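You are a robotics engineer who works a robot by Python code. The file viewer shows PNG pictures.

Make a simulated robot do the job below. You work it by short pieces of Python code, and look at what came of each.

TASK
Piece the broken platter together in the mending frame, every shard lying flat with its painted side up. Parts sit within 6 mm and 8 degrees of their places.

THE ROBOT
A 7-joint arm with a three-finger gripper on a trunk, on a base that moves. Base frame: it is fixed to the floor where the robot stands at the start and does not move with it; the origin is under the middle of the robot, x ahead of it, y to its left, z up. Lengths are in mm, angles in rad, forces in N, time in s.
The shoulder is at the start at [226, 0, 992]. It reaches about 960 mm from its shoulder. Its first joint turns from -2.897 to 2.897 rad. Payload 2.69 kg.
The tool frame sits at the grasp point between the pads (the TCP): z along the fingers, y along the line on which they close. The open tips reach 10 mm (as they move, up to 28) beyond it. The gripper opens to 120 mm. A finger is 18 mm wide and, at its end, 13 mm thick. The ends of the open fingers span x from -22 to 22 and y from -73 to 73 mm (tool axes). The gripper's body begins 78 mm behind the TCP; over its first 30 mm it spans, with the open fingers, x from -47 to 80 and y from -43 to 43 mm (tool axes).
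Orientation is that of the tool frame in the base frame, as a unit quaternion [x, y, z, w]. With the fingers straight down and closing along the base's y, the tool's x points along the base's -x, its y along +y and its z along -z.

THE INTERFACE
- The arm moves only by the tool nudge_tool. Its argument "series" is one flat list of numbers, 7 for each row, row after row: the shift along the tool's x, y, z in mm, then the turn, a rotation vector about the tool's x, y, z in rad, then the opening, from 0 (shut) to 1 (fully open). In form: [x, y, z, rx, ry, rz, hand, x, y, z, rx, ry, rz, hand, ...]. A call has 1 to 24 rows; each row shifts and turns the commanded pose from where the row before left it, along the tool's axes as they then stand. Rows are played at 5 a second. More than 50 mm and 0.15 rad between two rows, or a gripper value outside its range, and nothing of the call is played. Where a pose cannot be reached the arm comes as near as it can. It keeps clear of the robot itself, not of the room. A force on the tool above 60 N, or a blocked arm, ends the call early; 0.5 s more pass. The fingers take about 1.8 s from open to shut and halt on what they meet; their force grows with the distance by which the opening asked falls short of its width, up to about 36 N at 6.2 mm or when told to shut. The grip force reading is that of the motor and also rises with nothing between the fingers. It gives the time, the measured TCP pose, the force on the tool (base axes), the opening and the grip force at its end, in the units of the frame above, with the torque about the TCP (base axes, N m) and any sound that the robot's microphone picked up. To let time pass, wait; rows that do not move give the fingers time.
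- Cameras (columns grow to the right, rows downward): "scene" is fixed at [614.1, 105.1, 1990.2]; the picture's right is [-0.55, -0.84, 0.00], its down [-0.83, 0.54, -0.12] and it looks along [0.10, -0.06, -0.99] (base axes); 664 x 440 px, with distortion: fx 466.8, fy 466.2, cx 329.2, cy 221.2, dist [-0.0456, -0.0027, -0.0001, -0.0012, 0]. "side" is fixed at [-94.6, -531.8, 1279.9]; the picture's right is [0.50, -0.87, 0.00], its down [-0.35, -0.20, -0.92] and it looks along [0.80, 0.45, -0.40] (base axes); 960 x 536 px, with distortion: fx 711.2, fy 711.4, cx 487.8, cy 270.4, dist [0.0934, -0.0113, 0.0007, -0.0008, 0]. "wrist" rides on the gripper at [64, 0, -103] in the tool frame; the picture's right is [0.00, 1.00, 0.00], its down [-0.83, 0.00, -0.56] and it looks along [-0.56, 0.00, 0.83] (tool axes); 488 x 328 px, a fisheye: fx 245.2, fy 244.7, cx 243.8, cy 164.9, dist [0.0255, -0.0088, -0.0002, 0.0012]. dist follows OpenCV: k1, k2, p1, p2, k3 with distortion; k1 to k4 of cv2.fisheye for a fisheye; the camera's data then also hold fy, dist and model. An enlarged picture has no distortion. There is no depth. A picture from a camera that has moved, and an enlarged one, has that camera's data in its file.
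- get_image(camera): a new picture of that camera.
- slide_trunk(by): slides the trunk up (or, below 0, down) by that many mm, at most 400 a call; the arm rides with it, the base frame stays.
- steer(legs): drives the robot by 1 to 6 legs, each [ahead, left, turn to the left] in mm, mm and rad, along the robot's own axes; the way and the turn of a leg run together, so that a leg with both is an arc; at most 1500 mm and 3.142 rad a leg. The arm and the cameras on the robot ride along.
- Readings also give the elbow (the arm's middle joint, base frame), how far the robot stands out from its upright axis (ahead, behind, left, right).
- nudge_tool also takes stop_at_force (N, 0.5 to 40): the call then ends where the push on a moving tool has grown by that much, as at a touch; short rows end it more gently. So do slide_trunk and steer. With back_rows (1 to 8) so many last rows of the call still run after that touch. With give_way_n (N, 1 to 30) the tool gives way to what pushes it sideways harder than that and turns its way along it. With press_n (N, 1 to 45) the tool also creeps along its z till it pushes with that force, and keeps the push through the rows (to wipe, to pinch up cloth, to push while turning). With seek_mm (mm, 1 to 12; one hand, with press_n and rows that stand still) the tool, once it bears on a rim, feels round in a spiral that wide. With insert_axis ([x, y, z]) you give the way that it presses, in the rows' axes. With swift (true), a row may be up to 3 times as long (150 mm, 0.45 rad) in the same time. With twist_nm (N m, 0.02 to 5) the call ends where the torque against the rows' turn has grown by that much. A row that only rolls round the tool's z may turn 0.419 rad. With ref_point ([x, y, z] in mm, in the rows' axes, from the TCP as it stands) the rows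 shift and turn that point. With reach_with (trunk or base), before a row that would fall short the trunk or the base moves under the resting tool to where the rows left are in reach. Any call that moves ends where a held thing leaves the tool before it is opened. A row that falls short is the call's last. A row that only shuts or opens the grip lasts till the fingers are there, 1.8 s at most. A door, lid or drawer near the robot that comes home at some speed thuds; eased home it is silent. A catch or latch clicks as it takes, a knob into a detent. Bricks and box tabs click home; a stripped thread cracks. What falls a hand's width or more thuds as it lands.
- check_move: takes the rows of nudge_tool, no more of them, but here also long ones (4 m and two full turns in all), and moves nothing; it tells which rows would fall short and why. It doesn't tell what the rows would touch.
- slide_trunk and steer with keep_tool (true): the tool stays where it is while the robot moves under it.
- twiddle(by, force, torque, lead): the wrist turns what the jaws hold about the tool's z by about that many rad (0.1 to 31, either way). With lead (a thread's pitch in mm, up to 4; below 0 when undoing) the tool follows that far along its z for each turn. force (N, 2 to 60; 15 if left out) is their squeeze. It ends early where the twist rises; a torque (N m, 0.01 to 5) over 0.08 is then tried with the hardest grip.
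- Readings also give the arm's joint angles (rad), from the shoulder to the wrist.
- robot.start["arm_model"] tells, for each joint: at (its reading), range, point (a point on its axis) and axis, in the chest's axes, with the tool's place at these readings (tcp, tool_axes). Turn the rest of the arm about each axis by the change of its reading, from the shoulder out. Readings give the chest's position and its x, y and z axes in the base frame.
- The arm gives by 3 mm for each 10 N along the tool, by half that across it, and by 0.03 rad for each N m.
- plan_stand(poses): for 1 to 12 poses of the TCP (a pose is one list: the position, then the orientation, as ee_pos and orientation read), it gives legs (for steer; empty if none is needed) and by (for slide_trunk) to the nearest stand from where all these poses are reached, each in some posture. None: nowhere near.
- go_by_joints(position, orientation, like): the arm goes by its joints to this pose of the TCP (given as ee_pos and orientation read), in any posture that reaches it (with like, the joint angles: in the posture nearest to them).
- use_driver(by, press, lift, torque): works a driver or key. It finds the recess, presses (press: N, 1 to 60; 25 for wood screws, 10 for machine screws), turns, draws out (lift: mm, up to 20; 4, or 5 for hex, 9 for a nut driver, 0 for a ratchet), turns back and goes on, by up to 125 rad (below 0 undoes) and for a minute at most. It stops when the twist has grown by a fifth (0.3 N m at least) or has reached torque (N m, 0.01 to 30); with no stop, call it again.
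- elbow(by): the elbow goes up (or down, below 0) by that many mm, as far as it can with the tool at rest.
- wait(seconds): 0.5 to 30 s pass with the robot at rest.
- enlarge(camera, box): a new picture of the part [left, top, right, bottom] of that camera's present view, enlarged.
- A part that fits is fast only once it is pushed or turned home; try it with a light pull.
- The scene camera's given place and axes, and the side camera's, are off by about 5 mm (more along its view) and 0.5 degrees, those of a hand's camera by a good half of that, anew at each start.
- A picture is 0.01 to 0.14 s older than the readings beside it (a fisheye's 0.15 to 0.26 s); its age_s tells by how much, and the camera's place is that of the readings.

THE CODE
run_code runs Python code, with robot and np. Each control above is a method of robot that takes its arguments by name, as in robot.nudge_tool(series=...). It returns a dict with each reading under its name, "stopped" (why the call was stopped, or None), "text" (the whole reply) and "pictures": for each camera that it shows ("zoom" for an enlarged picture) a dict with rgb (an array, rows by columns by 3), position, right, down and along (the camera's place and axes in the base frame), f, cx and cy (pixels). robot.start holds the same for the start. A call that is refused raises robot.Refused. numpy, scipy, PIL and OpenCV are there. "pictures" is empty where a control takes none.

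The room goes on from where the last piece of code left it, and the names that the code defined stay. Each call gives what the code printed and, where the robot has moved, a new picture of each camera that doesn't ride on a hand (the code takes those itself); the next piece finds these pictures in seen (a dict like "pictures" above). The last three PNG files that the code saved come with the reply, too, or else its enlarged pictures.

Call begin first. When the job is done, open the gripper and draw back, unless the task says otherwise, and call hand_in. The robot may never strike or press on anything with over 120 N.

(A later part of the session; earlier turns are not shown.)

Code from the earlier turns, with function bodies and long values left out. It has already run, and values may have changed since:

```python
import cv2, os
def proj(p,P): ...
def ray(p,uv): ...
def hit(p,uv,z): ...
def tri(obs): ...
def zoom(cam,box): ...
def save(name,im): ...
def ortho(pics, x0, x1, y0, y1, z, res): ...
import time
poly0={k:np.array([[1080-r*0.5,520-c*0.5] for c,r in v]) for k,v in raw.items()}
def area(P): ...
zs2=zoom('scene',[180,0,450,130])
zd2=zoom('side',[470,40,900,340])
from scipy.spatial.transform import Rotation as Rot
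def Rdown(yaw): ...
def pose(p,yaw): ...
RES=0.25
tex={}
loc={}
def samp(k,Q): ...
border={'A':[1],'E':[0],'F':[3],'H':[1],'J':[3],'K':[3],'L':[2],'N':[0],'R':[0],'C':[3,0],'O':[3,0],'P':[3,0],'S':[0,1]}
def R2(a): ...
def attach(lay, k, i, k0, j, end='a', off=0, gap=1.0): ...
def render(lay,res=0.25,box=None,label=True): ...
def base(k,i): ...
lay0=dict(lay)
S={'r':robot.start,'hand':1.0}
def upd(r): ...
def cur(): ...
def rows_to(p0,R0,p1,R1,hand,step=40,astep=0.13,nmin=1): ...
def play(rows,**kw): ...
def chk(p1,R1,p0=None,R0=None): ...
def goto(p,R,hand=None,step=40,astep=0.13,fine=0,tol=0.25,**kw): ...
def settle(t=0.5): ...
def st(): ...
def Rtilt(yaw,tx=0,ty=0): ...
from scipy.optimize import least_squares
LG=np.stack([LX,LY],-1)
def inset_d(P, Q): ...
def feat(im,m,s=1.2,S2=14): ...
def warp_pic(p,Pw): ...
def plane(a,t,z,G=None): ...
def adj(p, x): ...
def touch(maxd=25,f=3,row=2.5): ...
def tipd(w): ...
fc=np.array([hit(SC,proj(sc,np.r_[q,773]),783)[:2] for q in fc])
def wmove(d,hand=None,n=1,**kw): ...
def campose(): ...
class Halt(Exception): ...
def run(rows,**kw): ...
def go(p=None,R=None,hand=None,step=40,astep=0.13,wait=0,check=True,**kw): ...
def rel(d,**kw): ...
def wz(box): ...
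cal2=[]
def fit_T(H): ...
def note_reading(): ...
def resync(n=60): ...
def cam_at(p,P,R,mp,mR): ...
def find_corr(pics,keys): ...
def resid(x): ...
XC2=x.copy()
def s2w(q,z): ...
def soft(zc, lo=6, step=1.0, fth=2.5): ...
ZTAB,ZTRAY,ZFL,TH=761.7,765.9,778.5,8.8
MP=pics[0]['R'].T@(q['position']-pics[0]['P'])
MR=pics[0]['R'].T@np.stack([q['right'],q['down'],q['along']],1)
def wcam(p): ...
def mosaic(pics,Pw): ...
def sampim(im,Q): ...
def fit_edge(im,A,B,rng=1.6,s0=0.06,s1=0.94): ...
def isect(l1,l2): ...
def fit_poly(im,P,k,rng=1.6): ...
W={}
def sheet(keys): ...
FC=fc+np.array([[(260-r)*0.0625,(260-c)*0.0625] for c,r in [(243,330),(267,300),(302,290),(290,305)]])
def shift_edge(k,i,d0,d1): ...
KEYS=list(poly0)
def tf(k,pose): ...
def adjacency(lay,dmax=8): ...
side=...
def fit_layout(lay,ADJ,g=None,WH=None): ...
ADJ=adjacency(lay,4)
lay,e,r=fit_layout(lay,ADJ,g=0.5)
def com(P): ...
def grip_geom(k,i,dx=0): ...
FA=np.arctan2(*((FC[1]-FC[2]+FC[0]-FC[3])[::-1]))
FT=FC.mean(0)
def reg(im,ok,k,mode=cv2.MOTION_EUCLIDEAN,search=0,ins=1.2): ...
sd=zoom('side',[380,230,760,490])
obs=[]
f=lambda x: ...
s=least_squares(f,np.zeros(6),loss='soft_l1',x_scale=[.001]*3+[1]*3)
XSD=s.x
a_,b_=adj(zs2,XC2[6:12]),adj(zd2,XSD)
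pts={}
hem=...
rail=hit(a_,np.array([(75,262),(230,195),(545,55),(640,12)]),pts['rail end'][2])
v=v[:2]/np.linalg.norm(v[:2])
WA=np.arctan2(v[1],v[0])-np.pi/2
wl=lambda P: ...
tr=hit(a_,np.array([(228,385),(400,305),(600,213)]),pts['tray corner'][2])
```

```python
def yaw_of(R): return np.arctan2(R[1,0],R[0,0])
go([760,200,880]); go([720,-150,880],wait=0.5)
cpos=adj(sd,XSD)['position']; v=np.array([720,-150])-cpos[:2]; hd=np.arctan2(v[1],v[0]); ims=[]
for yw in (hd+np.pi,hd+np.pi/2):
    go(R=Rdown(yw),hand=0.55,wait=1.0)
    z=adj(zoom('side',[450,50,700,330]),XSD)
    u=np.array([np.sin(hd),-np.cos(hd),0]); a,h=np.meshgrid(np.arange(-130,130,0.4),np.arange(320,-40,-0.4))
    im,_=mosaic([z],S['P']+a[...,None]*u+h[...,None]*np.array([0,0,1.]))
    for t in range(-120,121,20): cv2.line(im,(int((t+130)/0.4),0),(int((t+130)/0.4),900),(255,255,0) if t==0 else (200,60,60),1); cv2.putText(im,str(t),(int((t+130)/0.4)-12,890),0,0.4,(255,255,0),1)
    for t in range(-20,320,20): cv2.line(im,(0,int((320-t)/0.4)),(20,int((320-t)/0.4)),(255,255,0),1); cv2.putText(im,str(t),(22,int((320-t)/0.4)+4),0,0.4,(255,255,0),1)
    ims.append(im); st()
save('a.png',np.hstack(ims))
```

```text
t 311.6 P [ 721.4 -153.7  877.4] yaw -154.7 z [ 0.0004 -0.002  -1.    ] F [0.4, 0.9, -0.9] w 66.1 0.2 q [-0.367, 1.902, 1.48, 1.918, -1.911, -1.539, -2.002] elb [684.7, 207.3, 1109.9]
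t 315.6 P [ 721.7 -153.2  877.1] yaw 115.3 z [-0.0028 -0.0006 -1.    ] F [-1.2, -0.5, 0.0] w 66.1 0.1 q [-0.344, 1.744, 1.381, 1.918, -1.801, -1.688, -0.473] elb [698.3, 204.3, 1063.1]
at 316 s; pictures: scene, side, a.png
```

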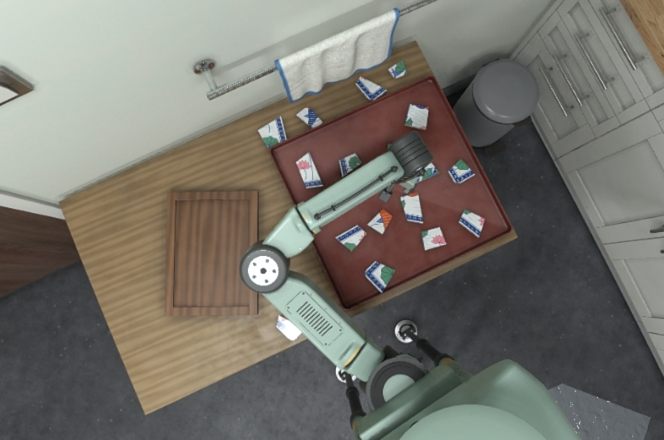

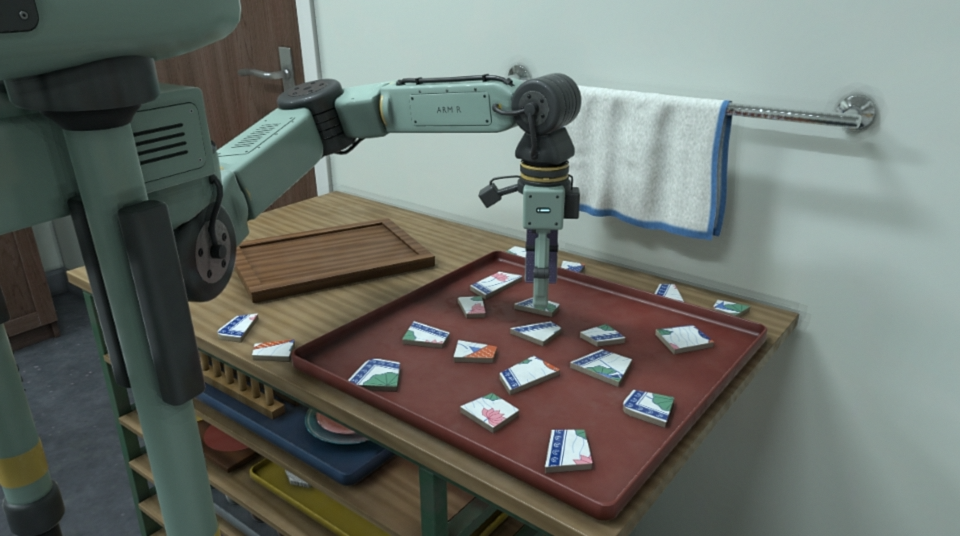

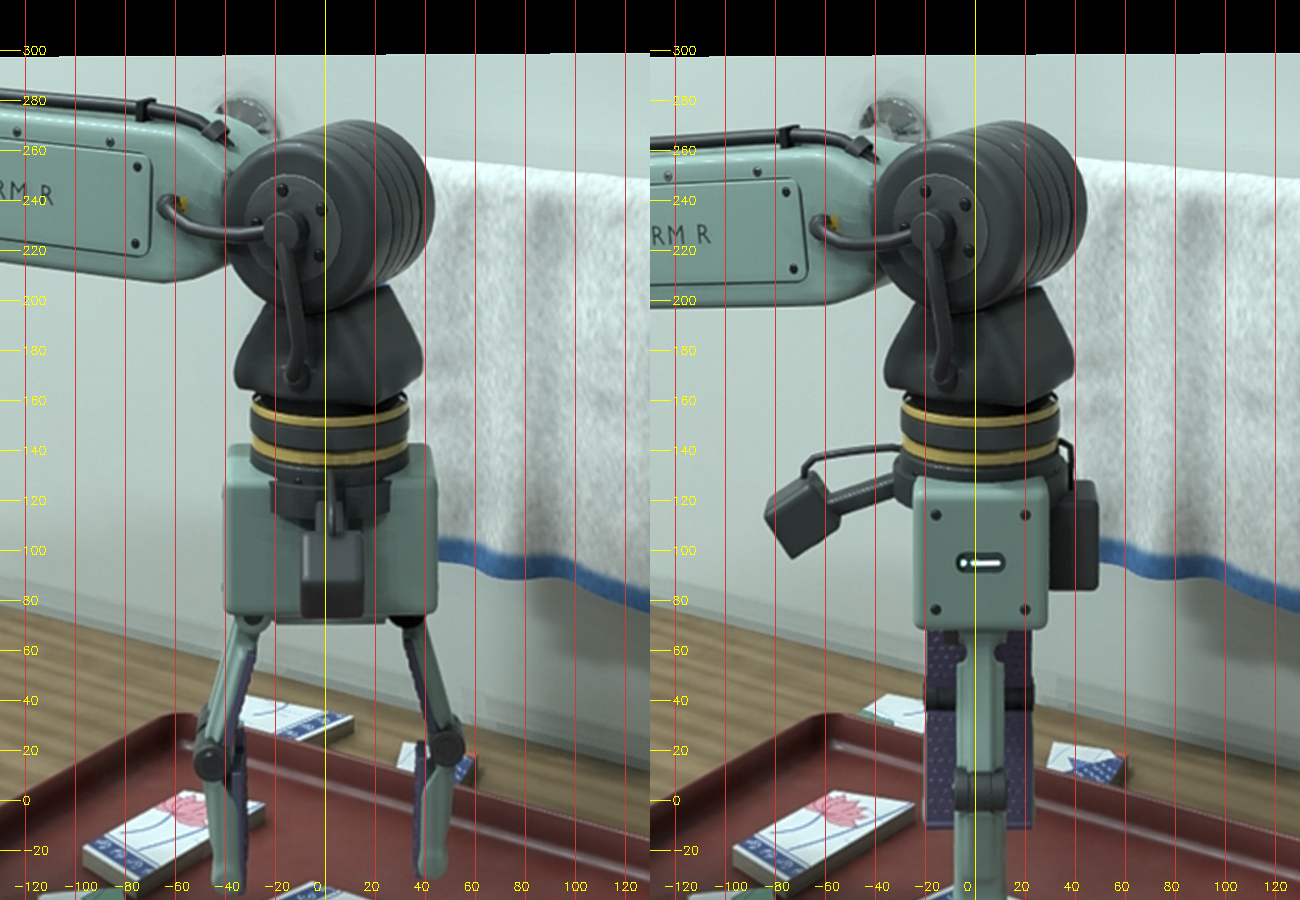

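```python
for P,R,Pm,Rm in S['H'][-14:]: print(np.round(P),np.round(Pm-P,1),np.round(Rot.from_matrix(Rm@R.T).as_rotvec(),3))
def drive(dx,dy):
    r=upd(robot.steer(legs=[[dx,dy,0]],stop_at_force=10)); print(r['stopped'],r['robot x, y, heading'],r['chest position']); settle(0.6)
    S['P'],S['R']=cur(); S['H']=[]; note_reading()
def WL(X,Y,z): return np.r_[R2(WA)@np.array([X,Y],float),z]
go([720,-50,900],Rdown(np.pi+WA),hand=1.0)
drive(0,-150)
far=[]
for Y in (170,65,-130,-217):
    go(WL(880,Y,850),Rtilt(np.pi+WA,0,-0.1),wait=0.7); far.append(wz([170,110,320,240])); st()
print(resync()[2])
save('a.png',np.hstack([p['rgb'] for p in far]))
```

```text
[ 738. -260.  860.] [-0.7  0.5  0.6] [0.001 0.004 0.001]
[ 799. -100.  860.] [-1.4 -1.1 -1.4] [0.001 0.001 0.001]
[719. -70. 880.] [-0.7  1.2 -0.9] [ 0.002 -0.004 -0.001]
[ 640. -173.  830.] [-1.  -0.  -0.5] [ 0.    -0.     0.001]
[ 715. -257.  830.] [ 0.4 -1.2  0.2] [ 0.    -0.     0.003]
[ 590. -100.  830.] [0.3 0.3 0.1] [ 0.    -0.     0.003]
[ 880. -160.  830.] [-0.4  0.5 -1.7] [ 0.002 -0.002  0.001]
[700. 170. 850.] [ 1.1 -2.3 -0.5] [ 0.    -0.     0.001]
[832. 338. 840.] [-0.4 -0.8  0.2] [ 0.    -0.    -0.001]
[922. 338. 840.] [ 0.5 -1.8 -0.5] [0.    0.002 0.001]
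[742. 338. 840.] [ 1.8 -1.3 -1.9] [ 0.    -0.     0.001]
[ 720. -150.  880.] [ 1.8 -2.5 -2.4] [ 0.    -0.002 -0.001]
[ 720. -150.  880.] [ 1.4 -3.7 -2.6] [-0.002 -0.     0.002]
[ 720. -150.  880.] [ 1.7 -3.2 -2.9] [-0.001  0.003  0.002]
None [124.6, -31.6, 0.0] [254.0, -32.6, 991.6]
t 324.5 P [896.2  42.8 850.7] yaw 171.5 z [ 0.0955 -0.0091 -0.9954] F [1.0, -0.1, -0.1] w 119.6 0.0 q [-0.998, 1.688, 1.442, 1.681, -1.649, -1.606, -0.548] elb [578.3, 249.7, 1040.7]
t 326.3 P [879.5 -59.8 849.1] yaw 171.6 z [ 0.0954 -0.011  -0.9954] F [0.5, 1.2, -0.6] w 119.6 0.0 q [-0.843, 1.71, 1.45, 1.761, -1.662, -1.597, -0.784] elb [616.3, 210.2, 1044.7]
t 328.4 P [ 853.1 -253.8  849.4] yaw 171.6 z [ 0.0955 -0.009  -0.9954] F [-0.9, -1.0, 0.5] w 119.6 0.0 q [-0.424, 1.744, 1.487, 1.682, -1.663, -1.595, -1.122] elb [692.6, 81.6, 1054.6]
t 330.1 P [ 840.1 -339.4  849. ] yaw 171.6 z [ 0.0954 -0.011  -0.9954] F [0.5, -0.2, 0.2] w 119.6 0.0 q [-0.208, 1.738, 1.51, 1.555, -1.646, -1.604, -1.208] elb [709.1, 4.2, 1052.9]
[ 0.0037  0.0027 -0.0033  0.0424 -0.1964 -0.36  ]
at 330 s; pictures: scene, side, a.png
```

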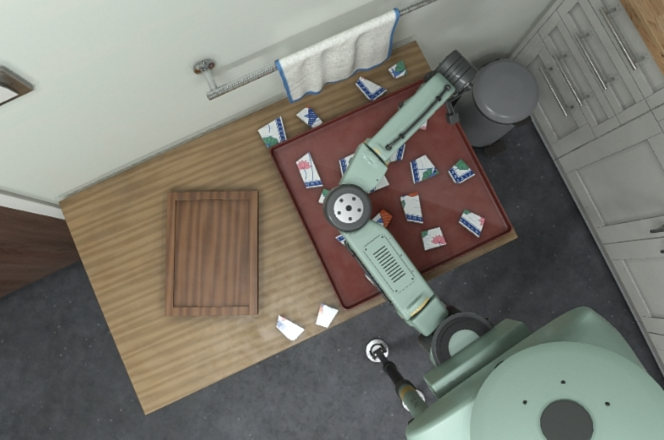

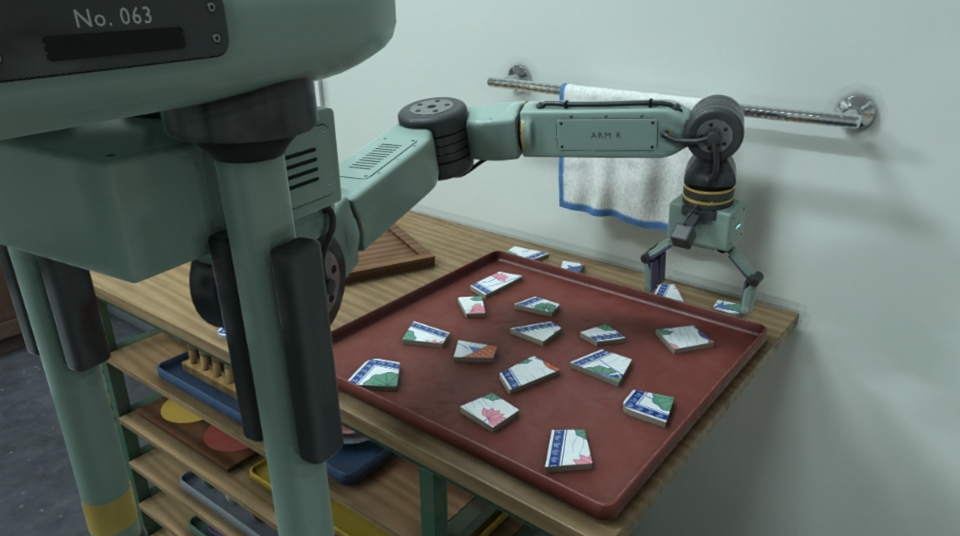

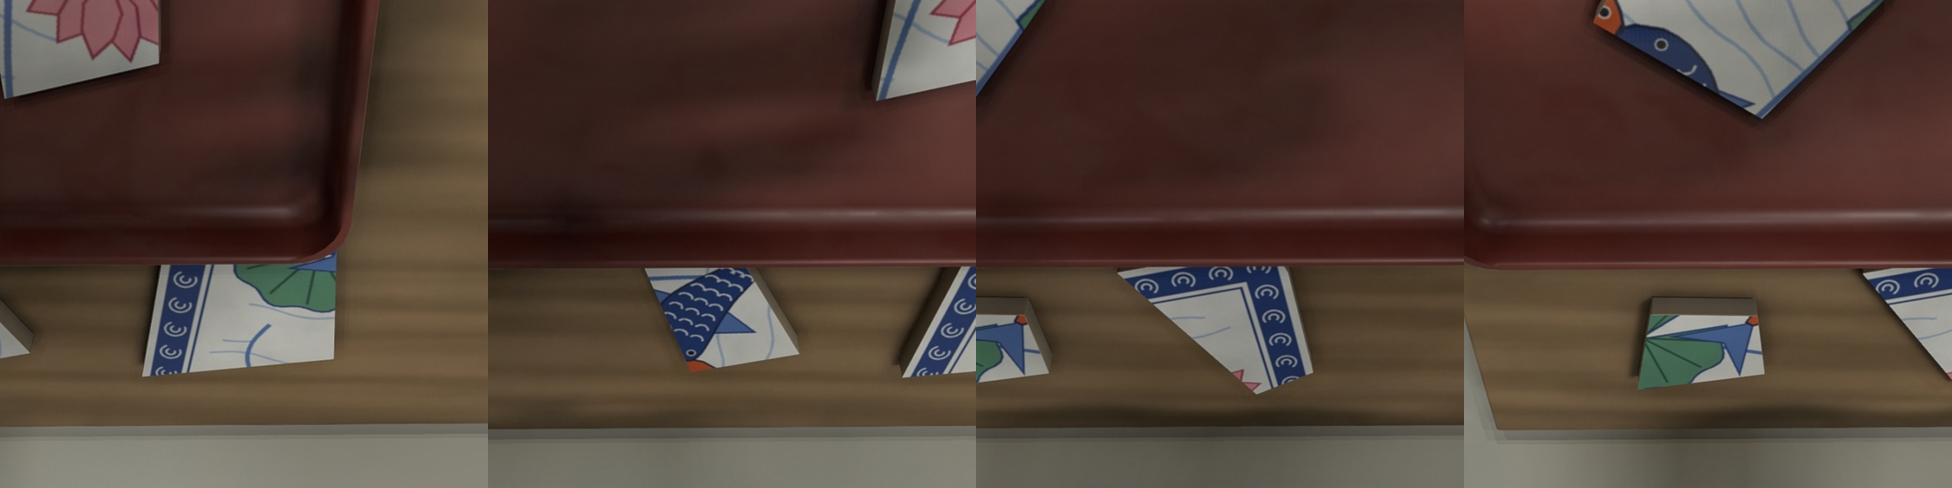

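```python
G2=LG[::2,::2]
def register(p,k,a,t,z,search=0,free_z=False,occ=None,tilt=False,ins=1.0,it=14,dbg=False,sig=1.0):
    # pose of shard k seen in picture p. occ(Pw)->True where hidden. returns dict
    t=np.array(t,float); m0=inset_d(loc[k],LG)>ins
    def view(x,G=LG):
        Pw=plane(x[0],x[1:3],x[3],G); 
        Pw[...,2]+=(Pw[...,:2]-x[1:3])@x[4:6]
        return Pw
    x=np.r_[a,t,z,0,0]
    def getm(x):
        Pw=view(x); im,ok=warp_pic(p,Pw); ok&=(im.min(-1)<246)
        if occ is not None: ok&=~occ(Pw)
        return im,ok
    if search:
        n=int(search/RES); T=feat(tex[k],m0,2.5); best=None
        for da in ((0,) if search<8 else (-0.1,-0.05,0,0.05,0.1)):
            x1=x.copy(); x1[0]+=da; im,ok=getm(x1)
            res=cv2.matchTemplate(feat(im,ok,2.5),T[n:-n,n:-n],cv2.TM_CCORR); iy,ix=np.unravel_index(res.argmax(),res.shape)
            x1[1:3]-=R2(x1[0])@np.array([iy-n,ix-n])*RES
            if best is None or res.max()>best[0]: best=(res.max(),x1)
        x=best[1]
    idx=[0,1,2]+([3] if free_z else [])+([4,5] if tilt else [])
    for j in range(it):
        im,ok=getm(x); m=m0&ok
        if m.sum()<0.12*m0.sum(): return None
        s=sig*(3 if j<3 else 1.8 if j<6 else 1)
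        T=feat(tex[k],m,s); I=feat(im,m,s); me=cv2.erode(m.astype(np.uint8),np.ones((5,5),np.uint8))[::2,::2]>0
        if me.sum()<200: return None
        gy,gx=np.gradient(T); g=np.stack([-gy[::2,::2][me],-gx[::2,::2][me]],1)/RES
        T_,I_=T[::2,::2][me],I[::2,::2][me]; gain=(T_@I_)/(I_@I_+1e-9); cc=T_@I_/np.sqrt((T_@T_)*(I_@I_)+1e-12)
        if cc<=0: return None
        r=I_*gain/cc-T_; Q=G2[me]; P0=view(x,Q); d=P0-p['position']; h=-(d[:,:2]/d[:,2:3])@R2(x[0]); e=Q@R2(x[0]).T
        gh=(g*h).sum(1)
        J=np.stack([g[:,1]*Q[:,0]-g[:,0]*Q[:,1],g@R2(x[0])[0],g@R2(x[0])[1],gh,gh*e[:,0],gh*e[:,1]],1)[:,idx]
        w=1/(1+(r/(3*r.std()))**2); H=J.T@(J*w[:,None]); dx=-np.linalg.solve(H+1e-6*np.eye(len(idx)),J.T@(r*w)); x[idx]+=dx
    out=dict(a=x[0],t=x[1:3].copy(),z=x[3],sl=x[4:6].copy(),cc=cc,vis=m.sum()/m0.sum(),sd=np.sqrt(np.diag(np.linalg.inv(H)))*r.std()*5)
    if dbg: out['im']=im; out['m']=m
    return out
def show(r): return None if r is None else 'a %.2f t %s z %.2f sl %s cc %.2f vis %.2f'%(np.degrees(r['a']),np.round(r['t'],2),r['z'],np.round(r['sl'],3),r['cc'],r['vis'])
def occ_tray(p):
    def f(Pw):
        s=(782-p['position'][2])/(Pw[...,2:3]-p['position'][2]); Q=wl(p['position']+s*(Pw-p['position'])); return (Q[...,0]<971)&(Q[...,1]<210)
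    return f
for k,p in zip('ABCD',far):
    c=wcam(p); r=register(c,k,0,W[k]['t'],W[k]['z'],search=6,occ=occ_tray(c)); print(k,show(r),r['t']-W[k]['t'],[wl(hit(c,np.array([244,266.]),z)) for z in (779,783)])
p=wcam(cal2[1])
for k in 'FI':
    for fz,tl in ((0,0),(1,0),(1,1)): 
        t0=time.time(); r=register(p,k,0,W[k]['t'],W[k]['z'],search=4,free_z=fz,tilt=tl); print(k,show(r),r['t']-W[k]['t'],r['sd'],round(time.time()-t0,2))
def boxpts(x0,x1,y0,y1,z0,z1,n=5):
    return np.stack(np.meshgrid(np.linspace(x0,x1,n),np.linspace(y0,y1,n),np.linspace(z0,z1,n)),-1).reshape(-1,3)
sph=np.random.RandomState(0).randn(300,3); sph/=np.linalg.norm(sph,axis=1)[:,None]
def hand_pts(w):
    T=tipd(w); th=np.linspace(0,2*np.pi,24)
    return np.vstack([boxpts(-9,9,-w/2-13,-w/2,T-45,T,7),boxpts(-22,22,w/2,w/2+13,T-45,T,7),boxpts(-11,11,-w/2-17,-w/2,T-58,T-42),boxpts(-23,23,w/2,w/2+17,T-58,T-42),boxpts(-27,27,-43,43,-135,-76,7),boxpts(-47,-26,-25,25,-128,-85),boxpts(50,85,-14,14,-130,-95),
        np.stack([42*np.cos(th),42*np.sin(th),-170+0*th],1),sph*52+[0,0,-235]])
def boxd(Q,lo,hi):
    d=np.maximum(np.array(lo)-Q,Q-np.array(hi)); return np.linalg.norm(np.maximum(d,0),axis=1)+np.minimum(d.max(1),0)
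def clear(P,R,w):
    X=hand_pts(w)@R.T+P; Q=np.c_[wl(X),X[:,2]]
    return np.array([boxd(Q,[1016,-181,873],[1060,105,1090]).min(),boxd(Q,[1019,-420,1065],[1090,270,1090]).min(),boxd(Q,[500,-295,700],[968,207,782]).min(),X[:,2].min()-ZTAB])
```

```text
A a 0.31 t [1016.07   28.52] z 770.50 sl [0. 0.] cc 0.99 vis 0.85 [-0.3303 -0.6328] [array([971.9103, 172.226 ]), array([968.1138, 172.1554])]
B a 0.30 t [999.74 -80.93] z 770.50 sl [0. 0.] cc 0.99 vis 0.86 [ 0.7398 -1.2493] [array([971.9103,  67.226 ]), array([968.1138,  67.1554])]
C a 0.31 t [ 982.21 -260.74] z 770.50 sl [0. 0.] cc 0.99 vis 0.90 [-0.3067  0.6912] [array([ 971.9103, -127.774 ]), array([ 968.1138, -127.8446])]
D a 0.43 t [ 981.34 -359.6 ] z 770.50 sl [0. 0.] cc 0.99 vis 1.00 [0.6647 0.2048] [array([ 971.9103, -214.774 ]), array([ 968.1138, -214.8446])]
F a -0.23 t [832.88 -99.99] z 774.70 sl [0. 0.] cc 0.99 vis 1.00 [-0.3218 -0.4893] [0.0005 0.0111 0.0087] 2.13
F a -0.23 t [ 833.63 -100.06] z 773.79 sl [0. 0.] cc 0.99 vis 1.00 [ 0.4273 -0.5614] [0.0005 0.0972 0.0122 0.1166] 2.21
F a -0.18 t [ 833.56 -100.05] z 773.88 sl [-0.001  0.002] cc 0.99 vis 1.00 [ 0.3528 -0.5532] [0.0007 0.113  0.0139 0.1342 0.0013 0.0012] 2.15
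I a -0.17 t [778.26  -7.05] z 774.70 sl [0. 0.] cc 0.99 vis 1.00 [-0.0785 -0.4409] [0.0005 0.0111 0.0096] 2.08
I a -0.13 t [778.62  -6.87] z 774.06 sl [0. 0.] cc 0.99 vis 1.00 [ 0.2734 -0.2566] [0.0005 0.0616 0.0324 0.1072] 2.29
I a -0.11 t [778.41  -6.97] z 774.42 sl [-0.004  0.001] cc 0.99 vis 1.00 [ 0.0711 -0.3584] [0.0005 0.2412 0.1218 0.4285 0.003  0.0024] 2.33
at 330 s; pictures: none, as the robot has not moved
```

```python
def wpoly(k,s=None):
    s=W[k] if s is None else s; return loc[k]@R2(s['a']).T+s['t']
def lean_grip(k,iL,theta,rho,blend,xoff,s=None,lift=0.7):
    P=wpoly(k,s); iR=(iL+2)%4
    uL=P[(iL+1)%4]-P[iL]; uR=P[iR]-P[(iR+1)%4]; aL,aR=np.arctan2(*uL[::-1])%(2*np.pi),np.arctan2(*uR[::-1])%(2*np.pi)
    psi=aL+(aR-aL)*blend; R0=Rdown(psi); x,y=R0[:2,0],R0[:2,1]; cm=com(P); o=cm+x*xoff
    def yat(i,xx):
        A,B=P[i]-o,P[(i+1)%4]-o; return A@y+(xx-A@x)*((B-A)@y)/((B-A)@x)
    xs=[-9,9] if theta<0.22 else [-3,9]; xp=[-15,22] if theta<0.22 else [4,22]
    yl=max(yat(iL,v) for v in xp); yr=min(yat(iR,v) for v in xs); w=yl-yr; c=o+y*(yl+yr)/2
    R=R0@Rot.from_rotvec([0,-theta,0]).as_matrix()@Rot.from_rotvec([rho,0,0]).as_matrix()
    Pt=np.r_[c,ZTAB]-R@np.array([0,0,tipd(w)]); Pt[2]+=lift-clear(Pt,R,w)[3]
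    return Pt,R,w
for k,iL in (('A',3),('B',3),('C',3),('D',3)):
    for th,rho,bl in ((10,0,0),(12,0,0.3)) if k=='A' else ((16,-3,0.8),(18,-3,0.8),(20,-3,0.8),(22,-3,0.8)):
        for xo in (-8,-4,0,4):
            Pt,R,w=lean_grip(k,iL,np.radians(th),np.radians(rho),bl,xo); T=tipd(w)
            h=[(Pt+R@np.array(v))[2]-ZTAB for v in ([9,-w/2,T],[-9,-w/2,T],[22,w/2,T],[4,w/2,T])]
            print(k,th,xo,'w%.0f'%w,'yaw%.0f'%np.degrees(yaw_of(R)-WA),np.round(np.minimum(clear(Pt,R,w),clear(Pt,R,w+12)),1),np.round(h,1))
```

```text
A 10 -8 w70 yaw184 [23.3 15.6 16.1  0.7] [3.  6.1 0.7 3.8]
A 10 -4 w69 yaw184 [23.8 18.8 12.2  0.7] [3.  6.1 0.7 3.8]
A 10 0 w68 yaw184 [24.4 22.1  8.3  0.7] [3.  6.1 0.7 3.8]
A 10 4 w67 yaw184 [25.1 25.4  4.7  0.7] [3.  6.1 0.7 3.8]
A 12 -8 w70 yaw179 [24.4 24.1 18.1  0.7] [3.4 7.1 0.7 4.4]
A 12 -4 w69 yaw179 [24.9 27.6 14.2  0.7] [3.4 7.1 0.7 4.4]
A 12 0 w68 yaw179 [26.  31.  10.2  0.7] [3.4 7.1 0.7 4.4]
A 12 4 w67 yaw179 [27.7 34.   6.4  0.7] [3.4 7.1 0.7 4.4]
B 16 -8 w37 yaw-163 [-14.6  37.    5.4   0.7] [2.4 7.4 0.7 5.7]
B 16 -4 w37 yaw-163 [-12.3  39.8   2.4   0.7] [2.4 7.4 0.7 5.7]
B 16 0 w36 yaw-163 [-8.5 42.8 -1.3  0.7] [2.5 7.4 0.7 5.7]
B 16 4 w35 yaw-163 [-4.8 45.9 -3.9  0.7] [2.5 7.5 0.7 5.7]
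B 18 -8 w37 yaw-163 [-12.1  44.3   4.8   0.7] [2.9 8.4 0.7 6.3]
B 18 -4 w37 yaw-163 [-8.3 47.4  2.   0.7] [2.9 8.4 0.7 6.3]
B 18 0 w36 yaw-163 [-4.5 50.5 -1.6  0.7] [2.9 8.5 0.7 6.3]
B 18 4 w35 yaw-163 [-0.7 53.8 -4.1  0.7] [3.  8.5 0.7 6.3]
B 20 -8 w37 yaw-163 [-8.  52.2  4.2  0.7] [3.3 9.5 0.7 6.9]
B 20 -4 w37 yaw-163 [-4.3 55.5  1.7  0.7] [3.3 9.5 0.7 6.9]
B 20 0 w36 yaw-163 [-0.5 58.8 -2.   0.7] [3.4 9.5 0.7 6.9]
B 20 4 w35 yaw-163 [ 3.3 62.2 -4.3  0.7] [3.4 9.6 0.7 6.9]
B 22 -8 w37 yaw-163 [-4.  60.6  3.7  0.7] [ 3.8 10.5  0.7  7.4]
B 22 -4 w37 yaw-163 [-0.2 63.9  1.4  0.7] [ 3.8 10.5  0.7  7.4]
B 22 0 w36 yaw-163 [ 3.6 67.4 -2.2  0.7] [ 3.8 10.6  0.7  7.4]
B 22 4 w35 yaw-163 [ 7.3 70.8 -4.6  0.7] [ 3.9 10.6  0.7  7.4]
C 16 -8 w47 yaw-148 [-21.   27.3  -1.8   0.7] [1.9 6.9 0.7 5.7]
C 16 -4 w49 yaw-148 [-17.4  29.7  -4.4   0.7] [1.8 6.8 0.7 5.7]
C 16 0 w50 yaw-148 [-13.7  32.4  -8.5   0.7] [1.8 6.7 0.7 5.7]
C 16 4 w52 yaw-148 [-12.3  35.2 -11.1   0.7] [1.7 6.6 0.7 5.7]
C 18 -8 w47 yaw-148 [-17.2  33.3  -2.1   0.7] [2.4 7.9 0.7 6.3]
C 18 -4 w49 yaw-148 [-15.   36.1  -4.5   0.7] [2.3 7.9 0.7 6.3]
C 18 0 w50 yaw-148 [-12.4  39.1  -8.6   0.7] [2.2 7.8 0.7 6.3]
C 18 4 w52 yaw-148 [ -8.8  42.2 -11.    0.7] [2.1 7.7 0.7 6.3]
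C 20 -8 w47 yaw-148 [-16.1  40.2  -2.4   0.7] [2.8 9.  0.7 6.9]
C 20 -4 w49 yaw-148 [-12.5  43.3  -4.6   0.7] [2.8 8.9 0.7 6.9]
C 20 0 w50 yaw-148 [-8.9 46.4 -8.7  0.7] [2.7 8.8 0.7 6.9]
C 20 4 w52 yaw-148 [ -5.2  49.6 -10.9   0.7] [2.6 8.8 0.7 6.9]
C 22 -8 w47 yaw-148 [-12.5  47.6  -2.7   0.7] [ 3.3 10.   0.7  7.4]
C 22 -4 w49 yaw-148 [-8.9 50.7 -4.7  0.7] [ 3.2 10.   0.7  7.4]
C 22 0 w50 yaw-148 [-5.3 53.8 -8.8  0.7] [3.1 9.9 0.7 7.4]
C 22 4 w52 yaw-148 [ -1.7  57.  -10.8   0.7] [3.1 9.8 0.7 7.4]
D 16 -8 w45 yaw174 [-2.5 24.9 36.8  0.7] [2.  7.  0.7 5.7]
D 16 -4 w44 yaw174 [-1.9 28.2 32.9  0.7] [2.1 7.  0.7 5.7]
D 16 0 w43 yaw174 [-2.  31.2 29.   0.7] [2.1 7.1 0.7 5.7]
D 16 4 w42 yaw174 [-2.  34.4 25.2  0.7] [2.2 7.1 0.7 5.7]
D 18 -8 w45 yaw174 [-2.3 32.8 35.9  0.7] [2.5 8.  0.7 6.3]
D 18 -4 w44 yaw174 [-2.3 35.9 32.   0.7] [2.5 8.1 0.7 6.3]
D 18 0 w43 yaw174 [-2.4 39.3 28.1  0.7] [2.6 8.1 0.7 6.3]
D 18 4 w42 yaw174 [ 0.2 42.7 24.3  0.7] [2.6 8.2 0.7 6.3]
D 20 -8 w45 yaw174 [-2.6 41.  34.9  0.7] [2.9 9.1 0.7 6.9]
D 20 -4 w44 yaw174 [-2.7 44.5 31.2  0.7] [3.  9.1 0.7 6.9]
D 20 0 w43 yaw174 [-0.1 48.  27.3  0.7] [3.  9.2 0.7 6.9]
D 20 4 w42 yaw174 [ 4.  51.7 23.4  0.7] [3.1 9.2 0.7 6.9]
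D 22 -8 w45 yaw174 [-3.  49.9 33.7  0.7] [ 3.4 10.1  0.7  7.4]
D 22 -4 w44 yaw174 [-0.3 53.5 30.4  0.7] [ 3.4 10.2  0.7  7.4]
D 22 0 w43 yaw174 [ 3.7 57.2 26.5  0.7] [ 3.5 10.2  0.7  7.4]
D 22 4 w42 yaw174 [ 7.7 60.9 22.6  0.7] [ 3.5 10.3  0.7  7.4]
at 330 s; pictures: none, as the robot has not moved
```

```python
from scipy.spatial.transform import Slerp
def sgo(p,R=None,need=3,**kw):
    R=S['R'] if R is None else R; p=np.array(p,float); sl=Slerp([0,1],Rot.from_matrix([S['R'],R])); w=S['r']['gripper_width']
    c=np.min([clear(S['P']+(p-S['P'])*s,sl(s).as_matrix(),w) for s in np.linspace(0,1,25)],0)
    if c[:3].min()<need: raise Halt('clearance %s'%c)
    return go(p,R,**kw)
def setw(w,wait=0.5):
    run([[0,0,0,0,0,0,float(np.clip(w/120,0,1))]]); 
    if wait: settle(wait)
    return S['r']['gripper_width']
def tbox(Pw,pad=12):
    # box in the fisheye picture round world points
    d=((np.atleast_2d(Pw)-S['P'])@S['R']-MP)@MR; th=np.arctan2(np.hypot(d[:,0],d[:,1]),d[:,2]); th=th*(1+0.0255*th**2-0.0088*th**4); s=th/np.hypot(d[:,0],d[:,1])
    u,v=243.8+245.2*d[:,0]*s,164.9+244.7*d[:,1]*s
    return [max(0,u.min()-pad),max(0,v.min()-pad),min(488,u.max()+pad),min(328,v.max()+pad)]
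def occ_hand(c,w):
    # finger silhouettes
    T=tipd(w); parts=[boxpts(-10,10,-w/2-14,-w/2+0.7,T-47,T+0.5,2),boxpts(3,23,w/2-0.7,w/2+14,T-47,T+0.5,2),boxpts(-23,-3,w/2-0.7,w/2+14,T-47,T+0.5,2),
      np.vstack([boxpts(-12,12,-w/2-18,-w/2+1,T-60,T-42,2),boxpts(-10,10,-42,-22,-78,-76,2)]),np.vstack([boxpts(-25,25,w/2-1,w/2+18,T-60,T-42,2),boxpts(-23,23,22,42,-78,-76,2)])]
    h,w_=c['rgb'].shape[:2]; m=np.zeros((h,w_),np.uint8)
    for X in parts:
        uv=proj(c,X@c['R'].T+c['P']); cv2.fillConvexPoly(m,cv2.convexHull(np.round(np.clip(uv,-3000,3000)).astype(np.int32)),1)
    def f(Pw):
        uv=proj(c,Pw).astype(np.float32); return cv2.remap(m,uv[...,0],uv[...,1],cv2.INTER_NEAREST)>0
    return f
def look(k,s=None,search=4,free_z=True,tilt=False,tray=False,pad=12):
    s=W[k] if s is None else s; P=wpoly(k,s); c=wcam(wz(tbox(np.c_[P,np.full(4,s['z'])],pad))); oh=occ_hand(c,c['open']); ot=occ_tray(c)
    r=register(c,k,s['a'],s['t'],s['z'],search=search,free_z=free_z,tilt=tilt,occ=(lambda Pw:oh(Pw)|ot(Pw)) if tray else oh); S['pic']=c
    return r
def bright(im,g=1.4): return np.clip(im.astype(float)*g,0,255).astype(np.uint8)
Pt,R,w=lean_grip('A',3,np.radians(12),0,0.15,-3)
go(WL(880,170,850),R,hand=(w+14)/120,wait=0.5)
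sgo(Pt+[0,0,35],R,wait=0.7); r=look('A',tray=True); print(show(r))
Pt,R,w=lean_grip('A',3,np.radians(12),0,0.15,-3,s=r,lift=1.0); Pt[2]+=r['z']-770.5
sgo(Pt+[0,0,12],R,wait=0.6); r=look('A',r,tray=True,search=0); print(show(r)); st()
save('a.png',bright(wz([110,60,380,260])['rgb'])); save('b.png',zoom('side',[430,60,640,290])['rgb'])
```

```text
a -0.11 t [1016.82   28.4 ] z 770.38 sl [0. 0.] cc 0.98 vis 0.96
a -0.23 t [1016.74   29.09] z 769.51 sl [0. 0.] cc 0.98 vis 0.94
t 336.8 P [1017.3   26.6  804.2] yaw 173.3 z [ 0.2115 -0.0263 -0.977 ] F [-0.5, 0.5, 0.3] w 81.7 0.1 q [-0.754, 1.606, 1.515, 1.295, -1.503, -1.44, -0.429] elb [643.6, 185.8, 1010.0]
at 337 s; pictures: scene, side, a.png, b.png
```

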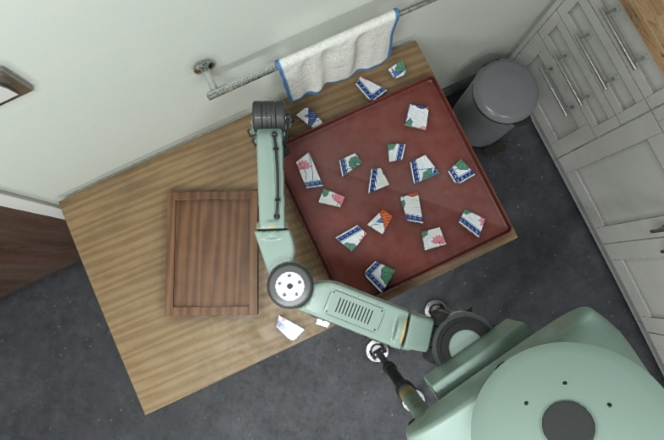

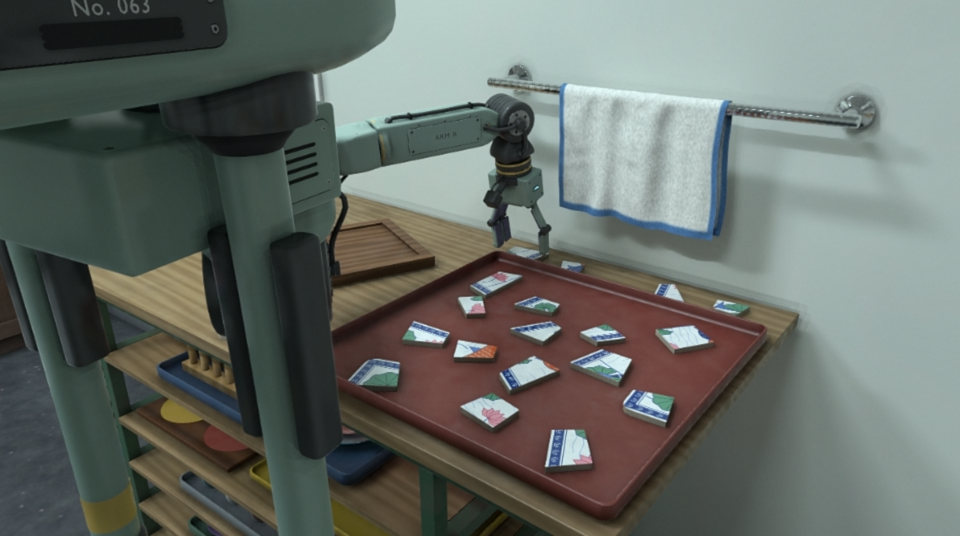

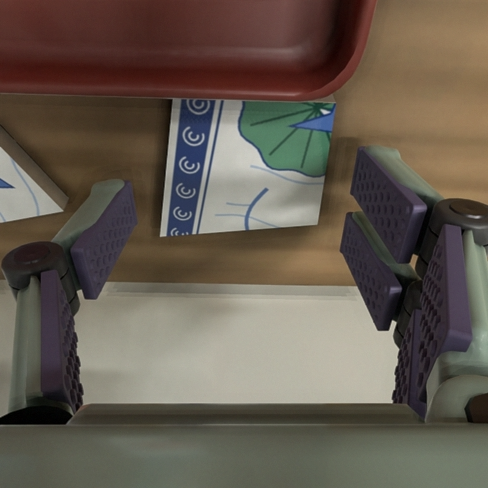

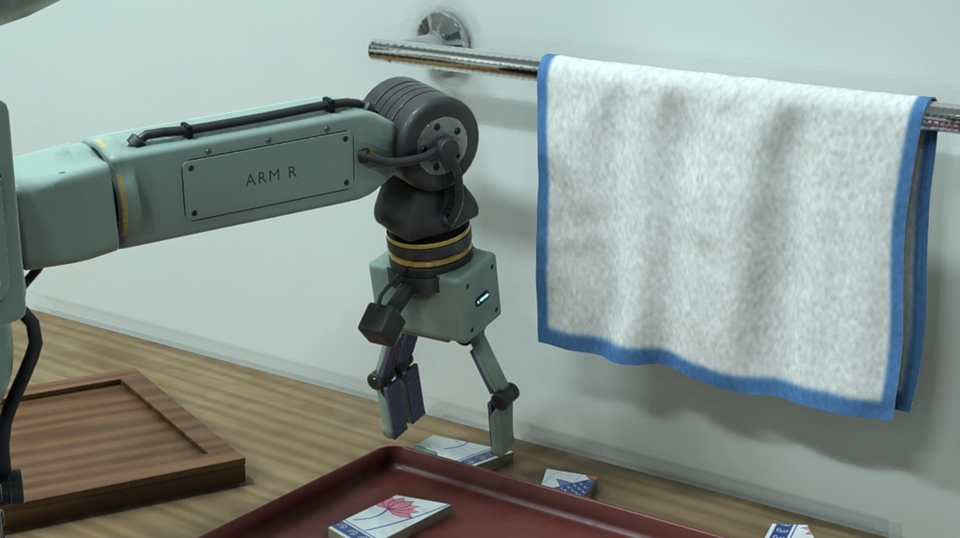

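```python
Pt,R,w=lean_grip('A',3,np.radians(12),0,0.15,-3,s=r,lift=1.0); Pt[2]+=r['z']-770.5; print(Pt,S['P'],w)
sgo(Pt,R,step=6,wait=0.5); st()
setw(w-4.5,1.0); st(); r1=look('A',r,tray=True,search=3,tilt=True); print(show(r1))
rel([0,0,6],step=3,wait=0.6); st(); s=dict(r1); s['z']+=6; r2=look('A',s,tray=True,search=3,tilt=True); print(show(r2))
save('a.png',bright(wz([110,60,380,260])['rgb']))
```

```text
[1016.0649   28.4201  791.0081] [1016.1468   27.7361  803.879 ] 68.23239064596996
t 338.2 P [1016.5   27.4  791.5] yaw 173.3 z [ 0.2115 -0.0263 -0.977 ] F [0.6, -0.2, 0.3] w 81.7 0.0 q [-0.756, 1.585, 1.524, 1.295, -1.485, -1.426, -0.429] elb [642.0, 186.2, 1002.8]
t 340.5 P [1015.6   27.2  793.2] yaw 173.5 z [ 0.2132 -0.0302 -0.9765] F [-0.2, 0.0, 3.4] w 65.5 10.0 q [-0.757, 1.585, 1.522, 1.297, -1.489, -1.424, -0.428] elb [639.5, 185.0, 1002.9]
a 0.10 t [1015.99   28.46] z 769.38 sl [-0.006  0.022] cc 0.96 vis 0.90
t: 341.7
ee_pos: [1016.1, 27.5, 798.0]
orientation: [0.058, 0.993, -0.008, 0.106]
force: [0.1, -1.0, 0.5]
ft_torque: [-0.01, 0.02, 0.01]
gripper_width: 66.6
grasp_force: 0.4
joint angles: [-0.757, 1.592, 1.515, 1.295, -1.491, -1.435, -0.428]
elbow: [645.1, 187.2, 1006.7]
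joints allow a turn about the tool's z of: [3.316, -2.618]
trunk travel left (down, up): [-574.0, 39.0]
robot x, y, heading: [124.6, -31.3, 0.0]
stands out: [920.0, 306.0, 306.0, 306.0]
chest position: [253.9, -31.6, 996.3]
chest axes: [[1.0, -0.0007, 0.0], [0.0007, 1.0, 0.0], [0.0, 0.0, 1.0]]
stopped in row 2: the held thing left the tool; the commanded pose is now the measured one
Traceback (most recent call last):
  File "code34", line 5, in <module>
    rel([0,0,6],step=3,wait=0.6); st(); s=dict(r1); s['z']+=6; r2=look('A',s,tray=True,search=3,tilt=True); print(show(r2))
    ~~~^^^^^^^^^^^^^^^^^^^^^^^^^
  File "code22", line 29, in rel
    def rel(d,**kw): return go(S['P']+np.array(d,float),**kw)
                            ~~^^^^^^^^^^^^^^^^^^^^^^^^^^^^^^^
  File "code22", line 26, in go
    r=run(rows,**kw)
  File "code22", line 15, in run
    S['P'],S['R']=cur(); S['res']=[]; print(r['text']); raise Halt(str(r['stopped']))
                                                        ^^^^^^^^^^^^^^^^^^^^^^^^^^^^^
Halt: stopped in row 2: the held thing left the tool; the commanded pose is now the measured one
at 342 s; pictures: scene, side, 664_zoom.png
```

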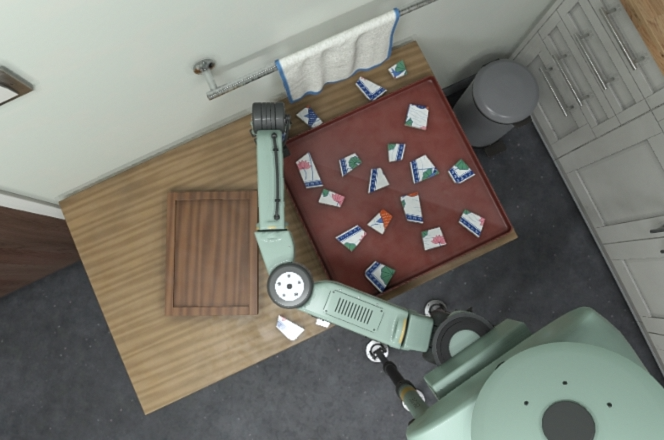

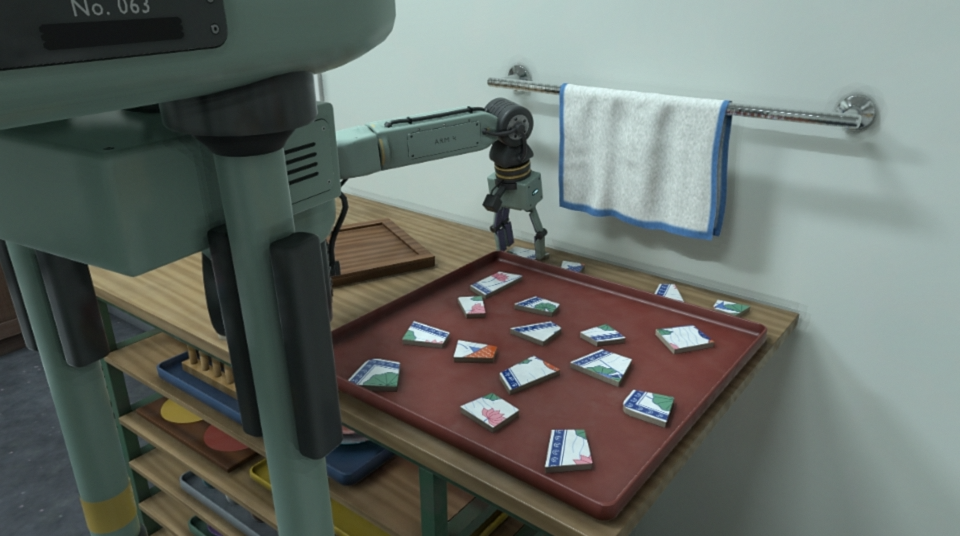

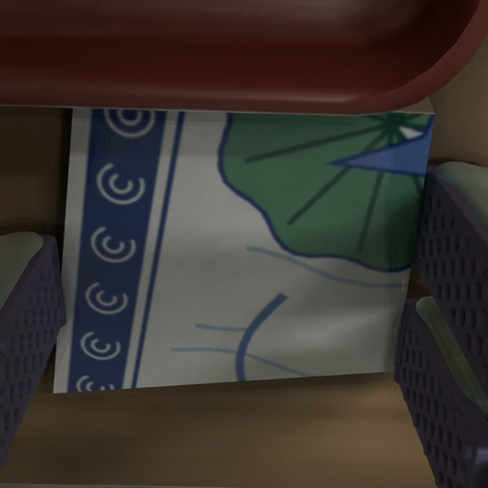

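```python
S['H']=[]; settle(0.6); note_reading(); st()
r2=look('A',r1,tray=True,search=3,tilt=True); print(show(r2))
save('a.png',bright(S['pic']['rgb'],1.8)); save('b.png',zoom('side',[470,200,590,280])['rgb']); save('c.png',bright(wz([110,60,380,260])['rgb']))
```

```text
t 342.3 P [1016.1   27.5  798. ] yaw 173.3 z [ 0.2094 -0.0282 -0.9774] F [0.6, 0.0, -0.6] w 63.3 0.1 q [-0.757, 1.592, 1.515, 1.295, -1.491, -1.435, -0.428] elb [645.1, 187.2, 1006.7]
a 0.29 t [1016.09   26.41] z 771.10 sl [-0.008  0.001] cc 0.96 vis 0.92
at 342 s; pictures: scene, side, a.png, b.png, c.png
```

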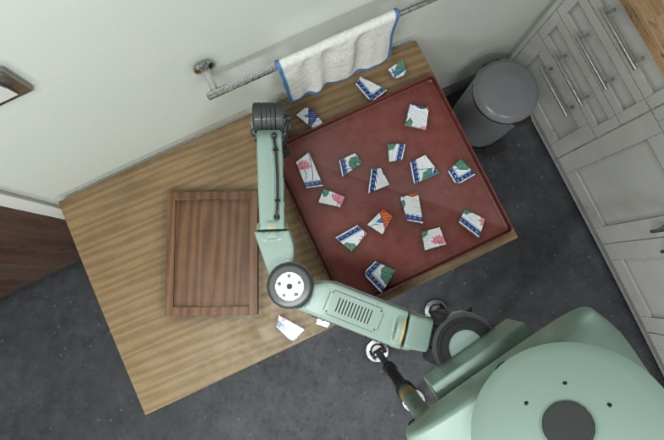

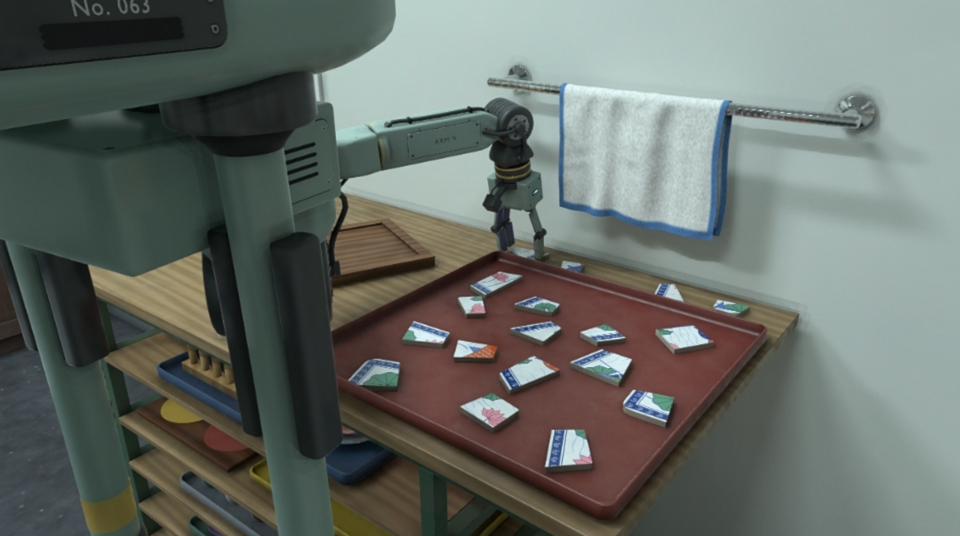

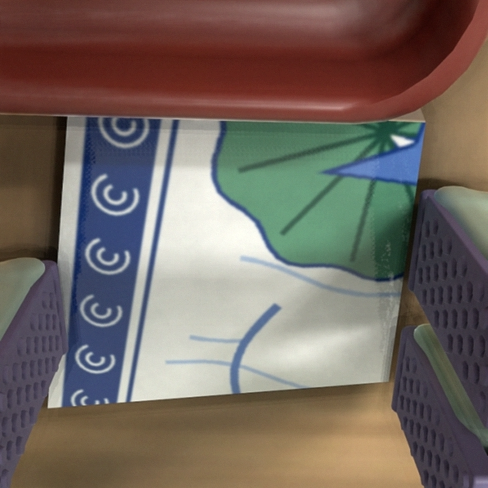

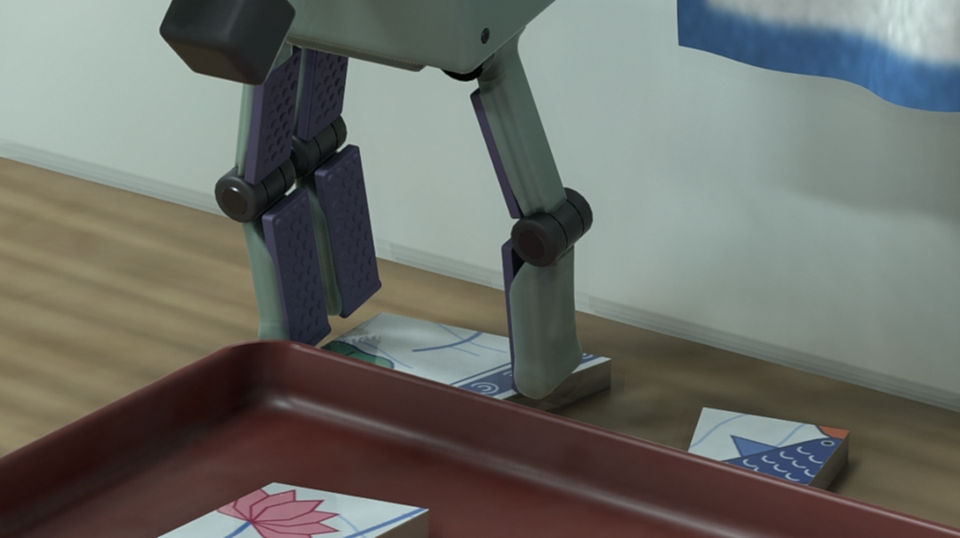

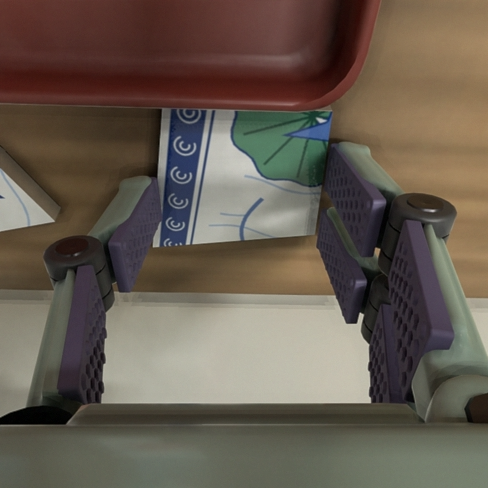

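```python
setw(82); rel([0,0,6],wait=0.5); r=look('A',r2,tray=True,search=3); print(show(r))
Pt,R,w=lean_grip('A',3,np.radians(5),0,0.0,-3,s=r,lift=1.0); Pt[2]+=r['z']-770.5; print(Pt,w,clear(Pt,R,w),clear(Pt+[0,0,12],R,w+14))
sgo(Pt+[0,0,11],R,need=1,wait=0.6); r=look('A',r,tray=True,search=3); print(show(r))
Pt,R,w=lean_grip('A',3,np.radians(5),0,0.0,-3,s=r,lift=1.0); Pt[2]+=r['z']-770.5
sgo(Pt,R,step=6,wait=0.5,need=1); st()
setw(w-2,0.6); st(); r1=look('A',r,tray=True,search=3,tilt=True); print(show(r1))
setw(w-7,0.6); st(); r1=look('A',r,tray=True,search=3,tilt=True); print(show(r1))
save('a.png',bright(S['pic']['rgb'],1.8)); save('b.png',zoom('side',[470,200,590,280])['rgb']); save('c.png',zoom('side',[430,60,640,290])['rgb'])
```

```text
a 0.23 t [1016.35   26.16] z 772.25 sl [0. 0.] cc 0.98 vis 0.96
[1018.6639   24.4521  791.5367] 68.28780070142606 [18.4313  0.56   13.2768  2.7467] [18.4313 -5.207  14.3605 17.2782]
Traceback (most recent call last):
  File "code36", line 4, in <module>
    sgo(Pt+[0,0,11],R,need=1,wait=0.6); r=look('A',r,tray=True,search=3); print(show(r))
    ~~~^^^^^^^^^^^^^^^^^^^^^^^^^^^^^^^
  File "code33", line 6, in sgo
    if c[:3].min()<need: raise Halt('clearance %s'%c)
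                         ^^^^^^^^^^^^^^^^^^^^^^^^^^^^
Halt: clearance [18.4313 -4.6518 14.1435 15.2871]
at 345 s; pictures: scene, side, 677_zoom.png
```

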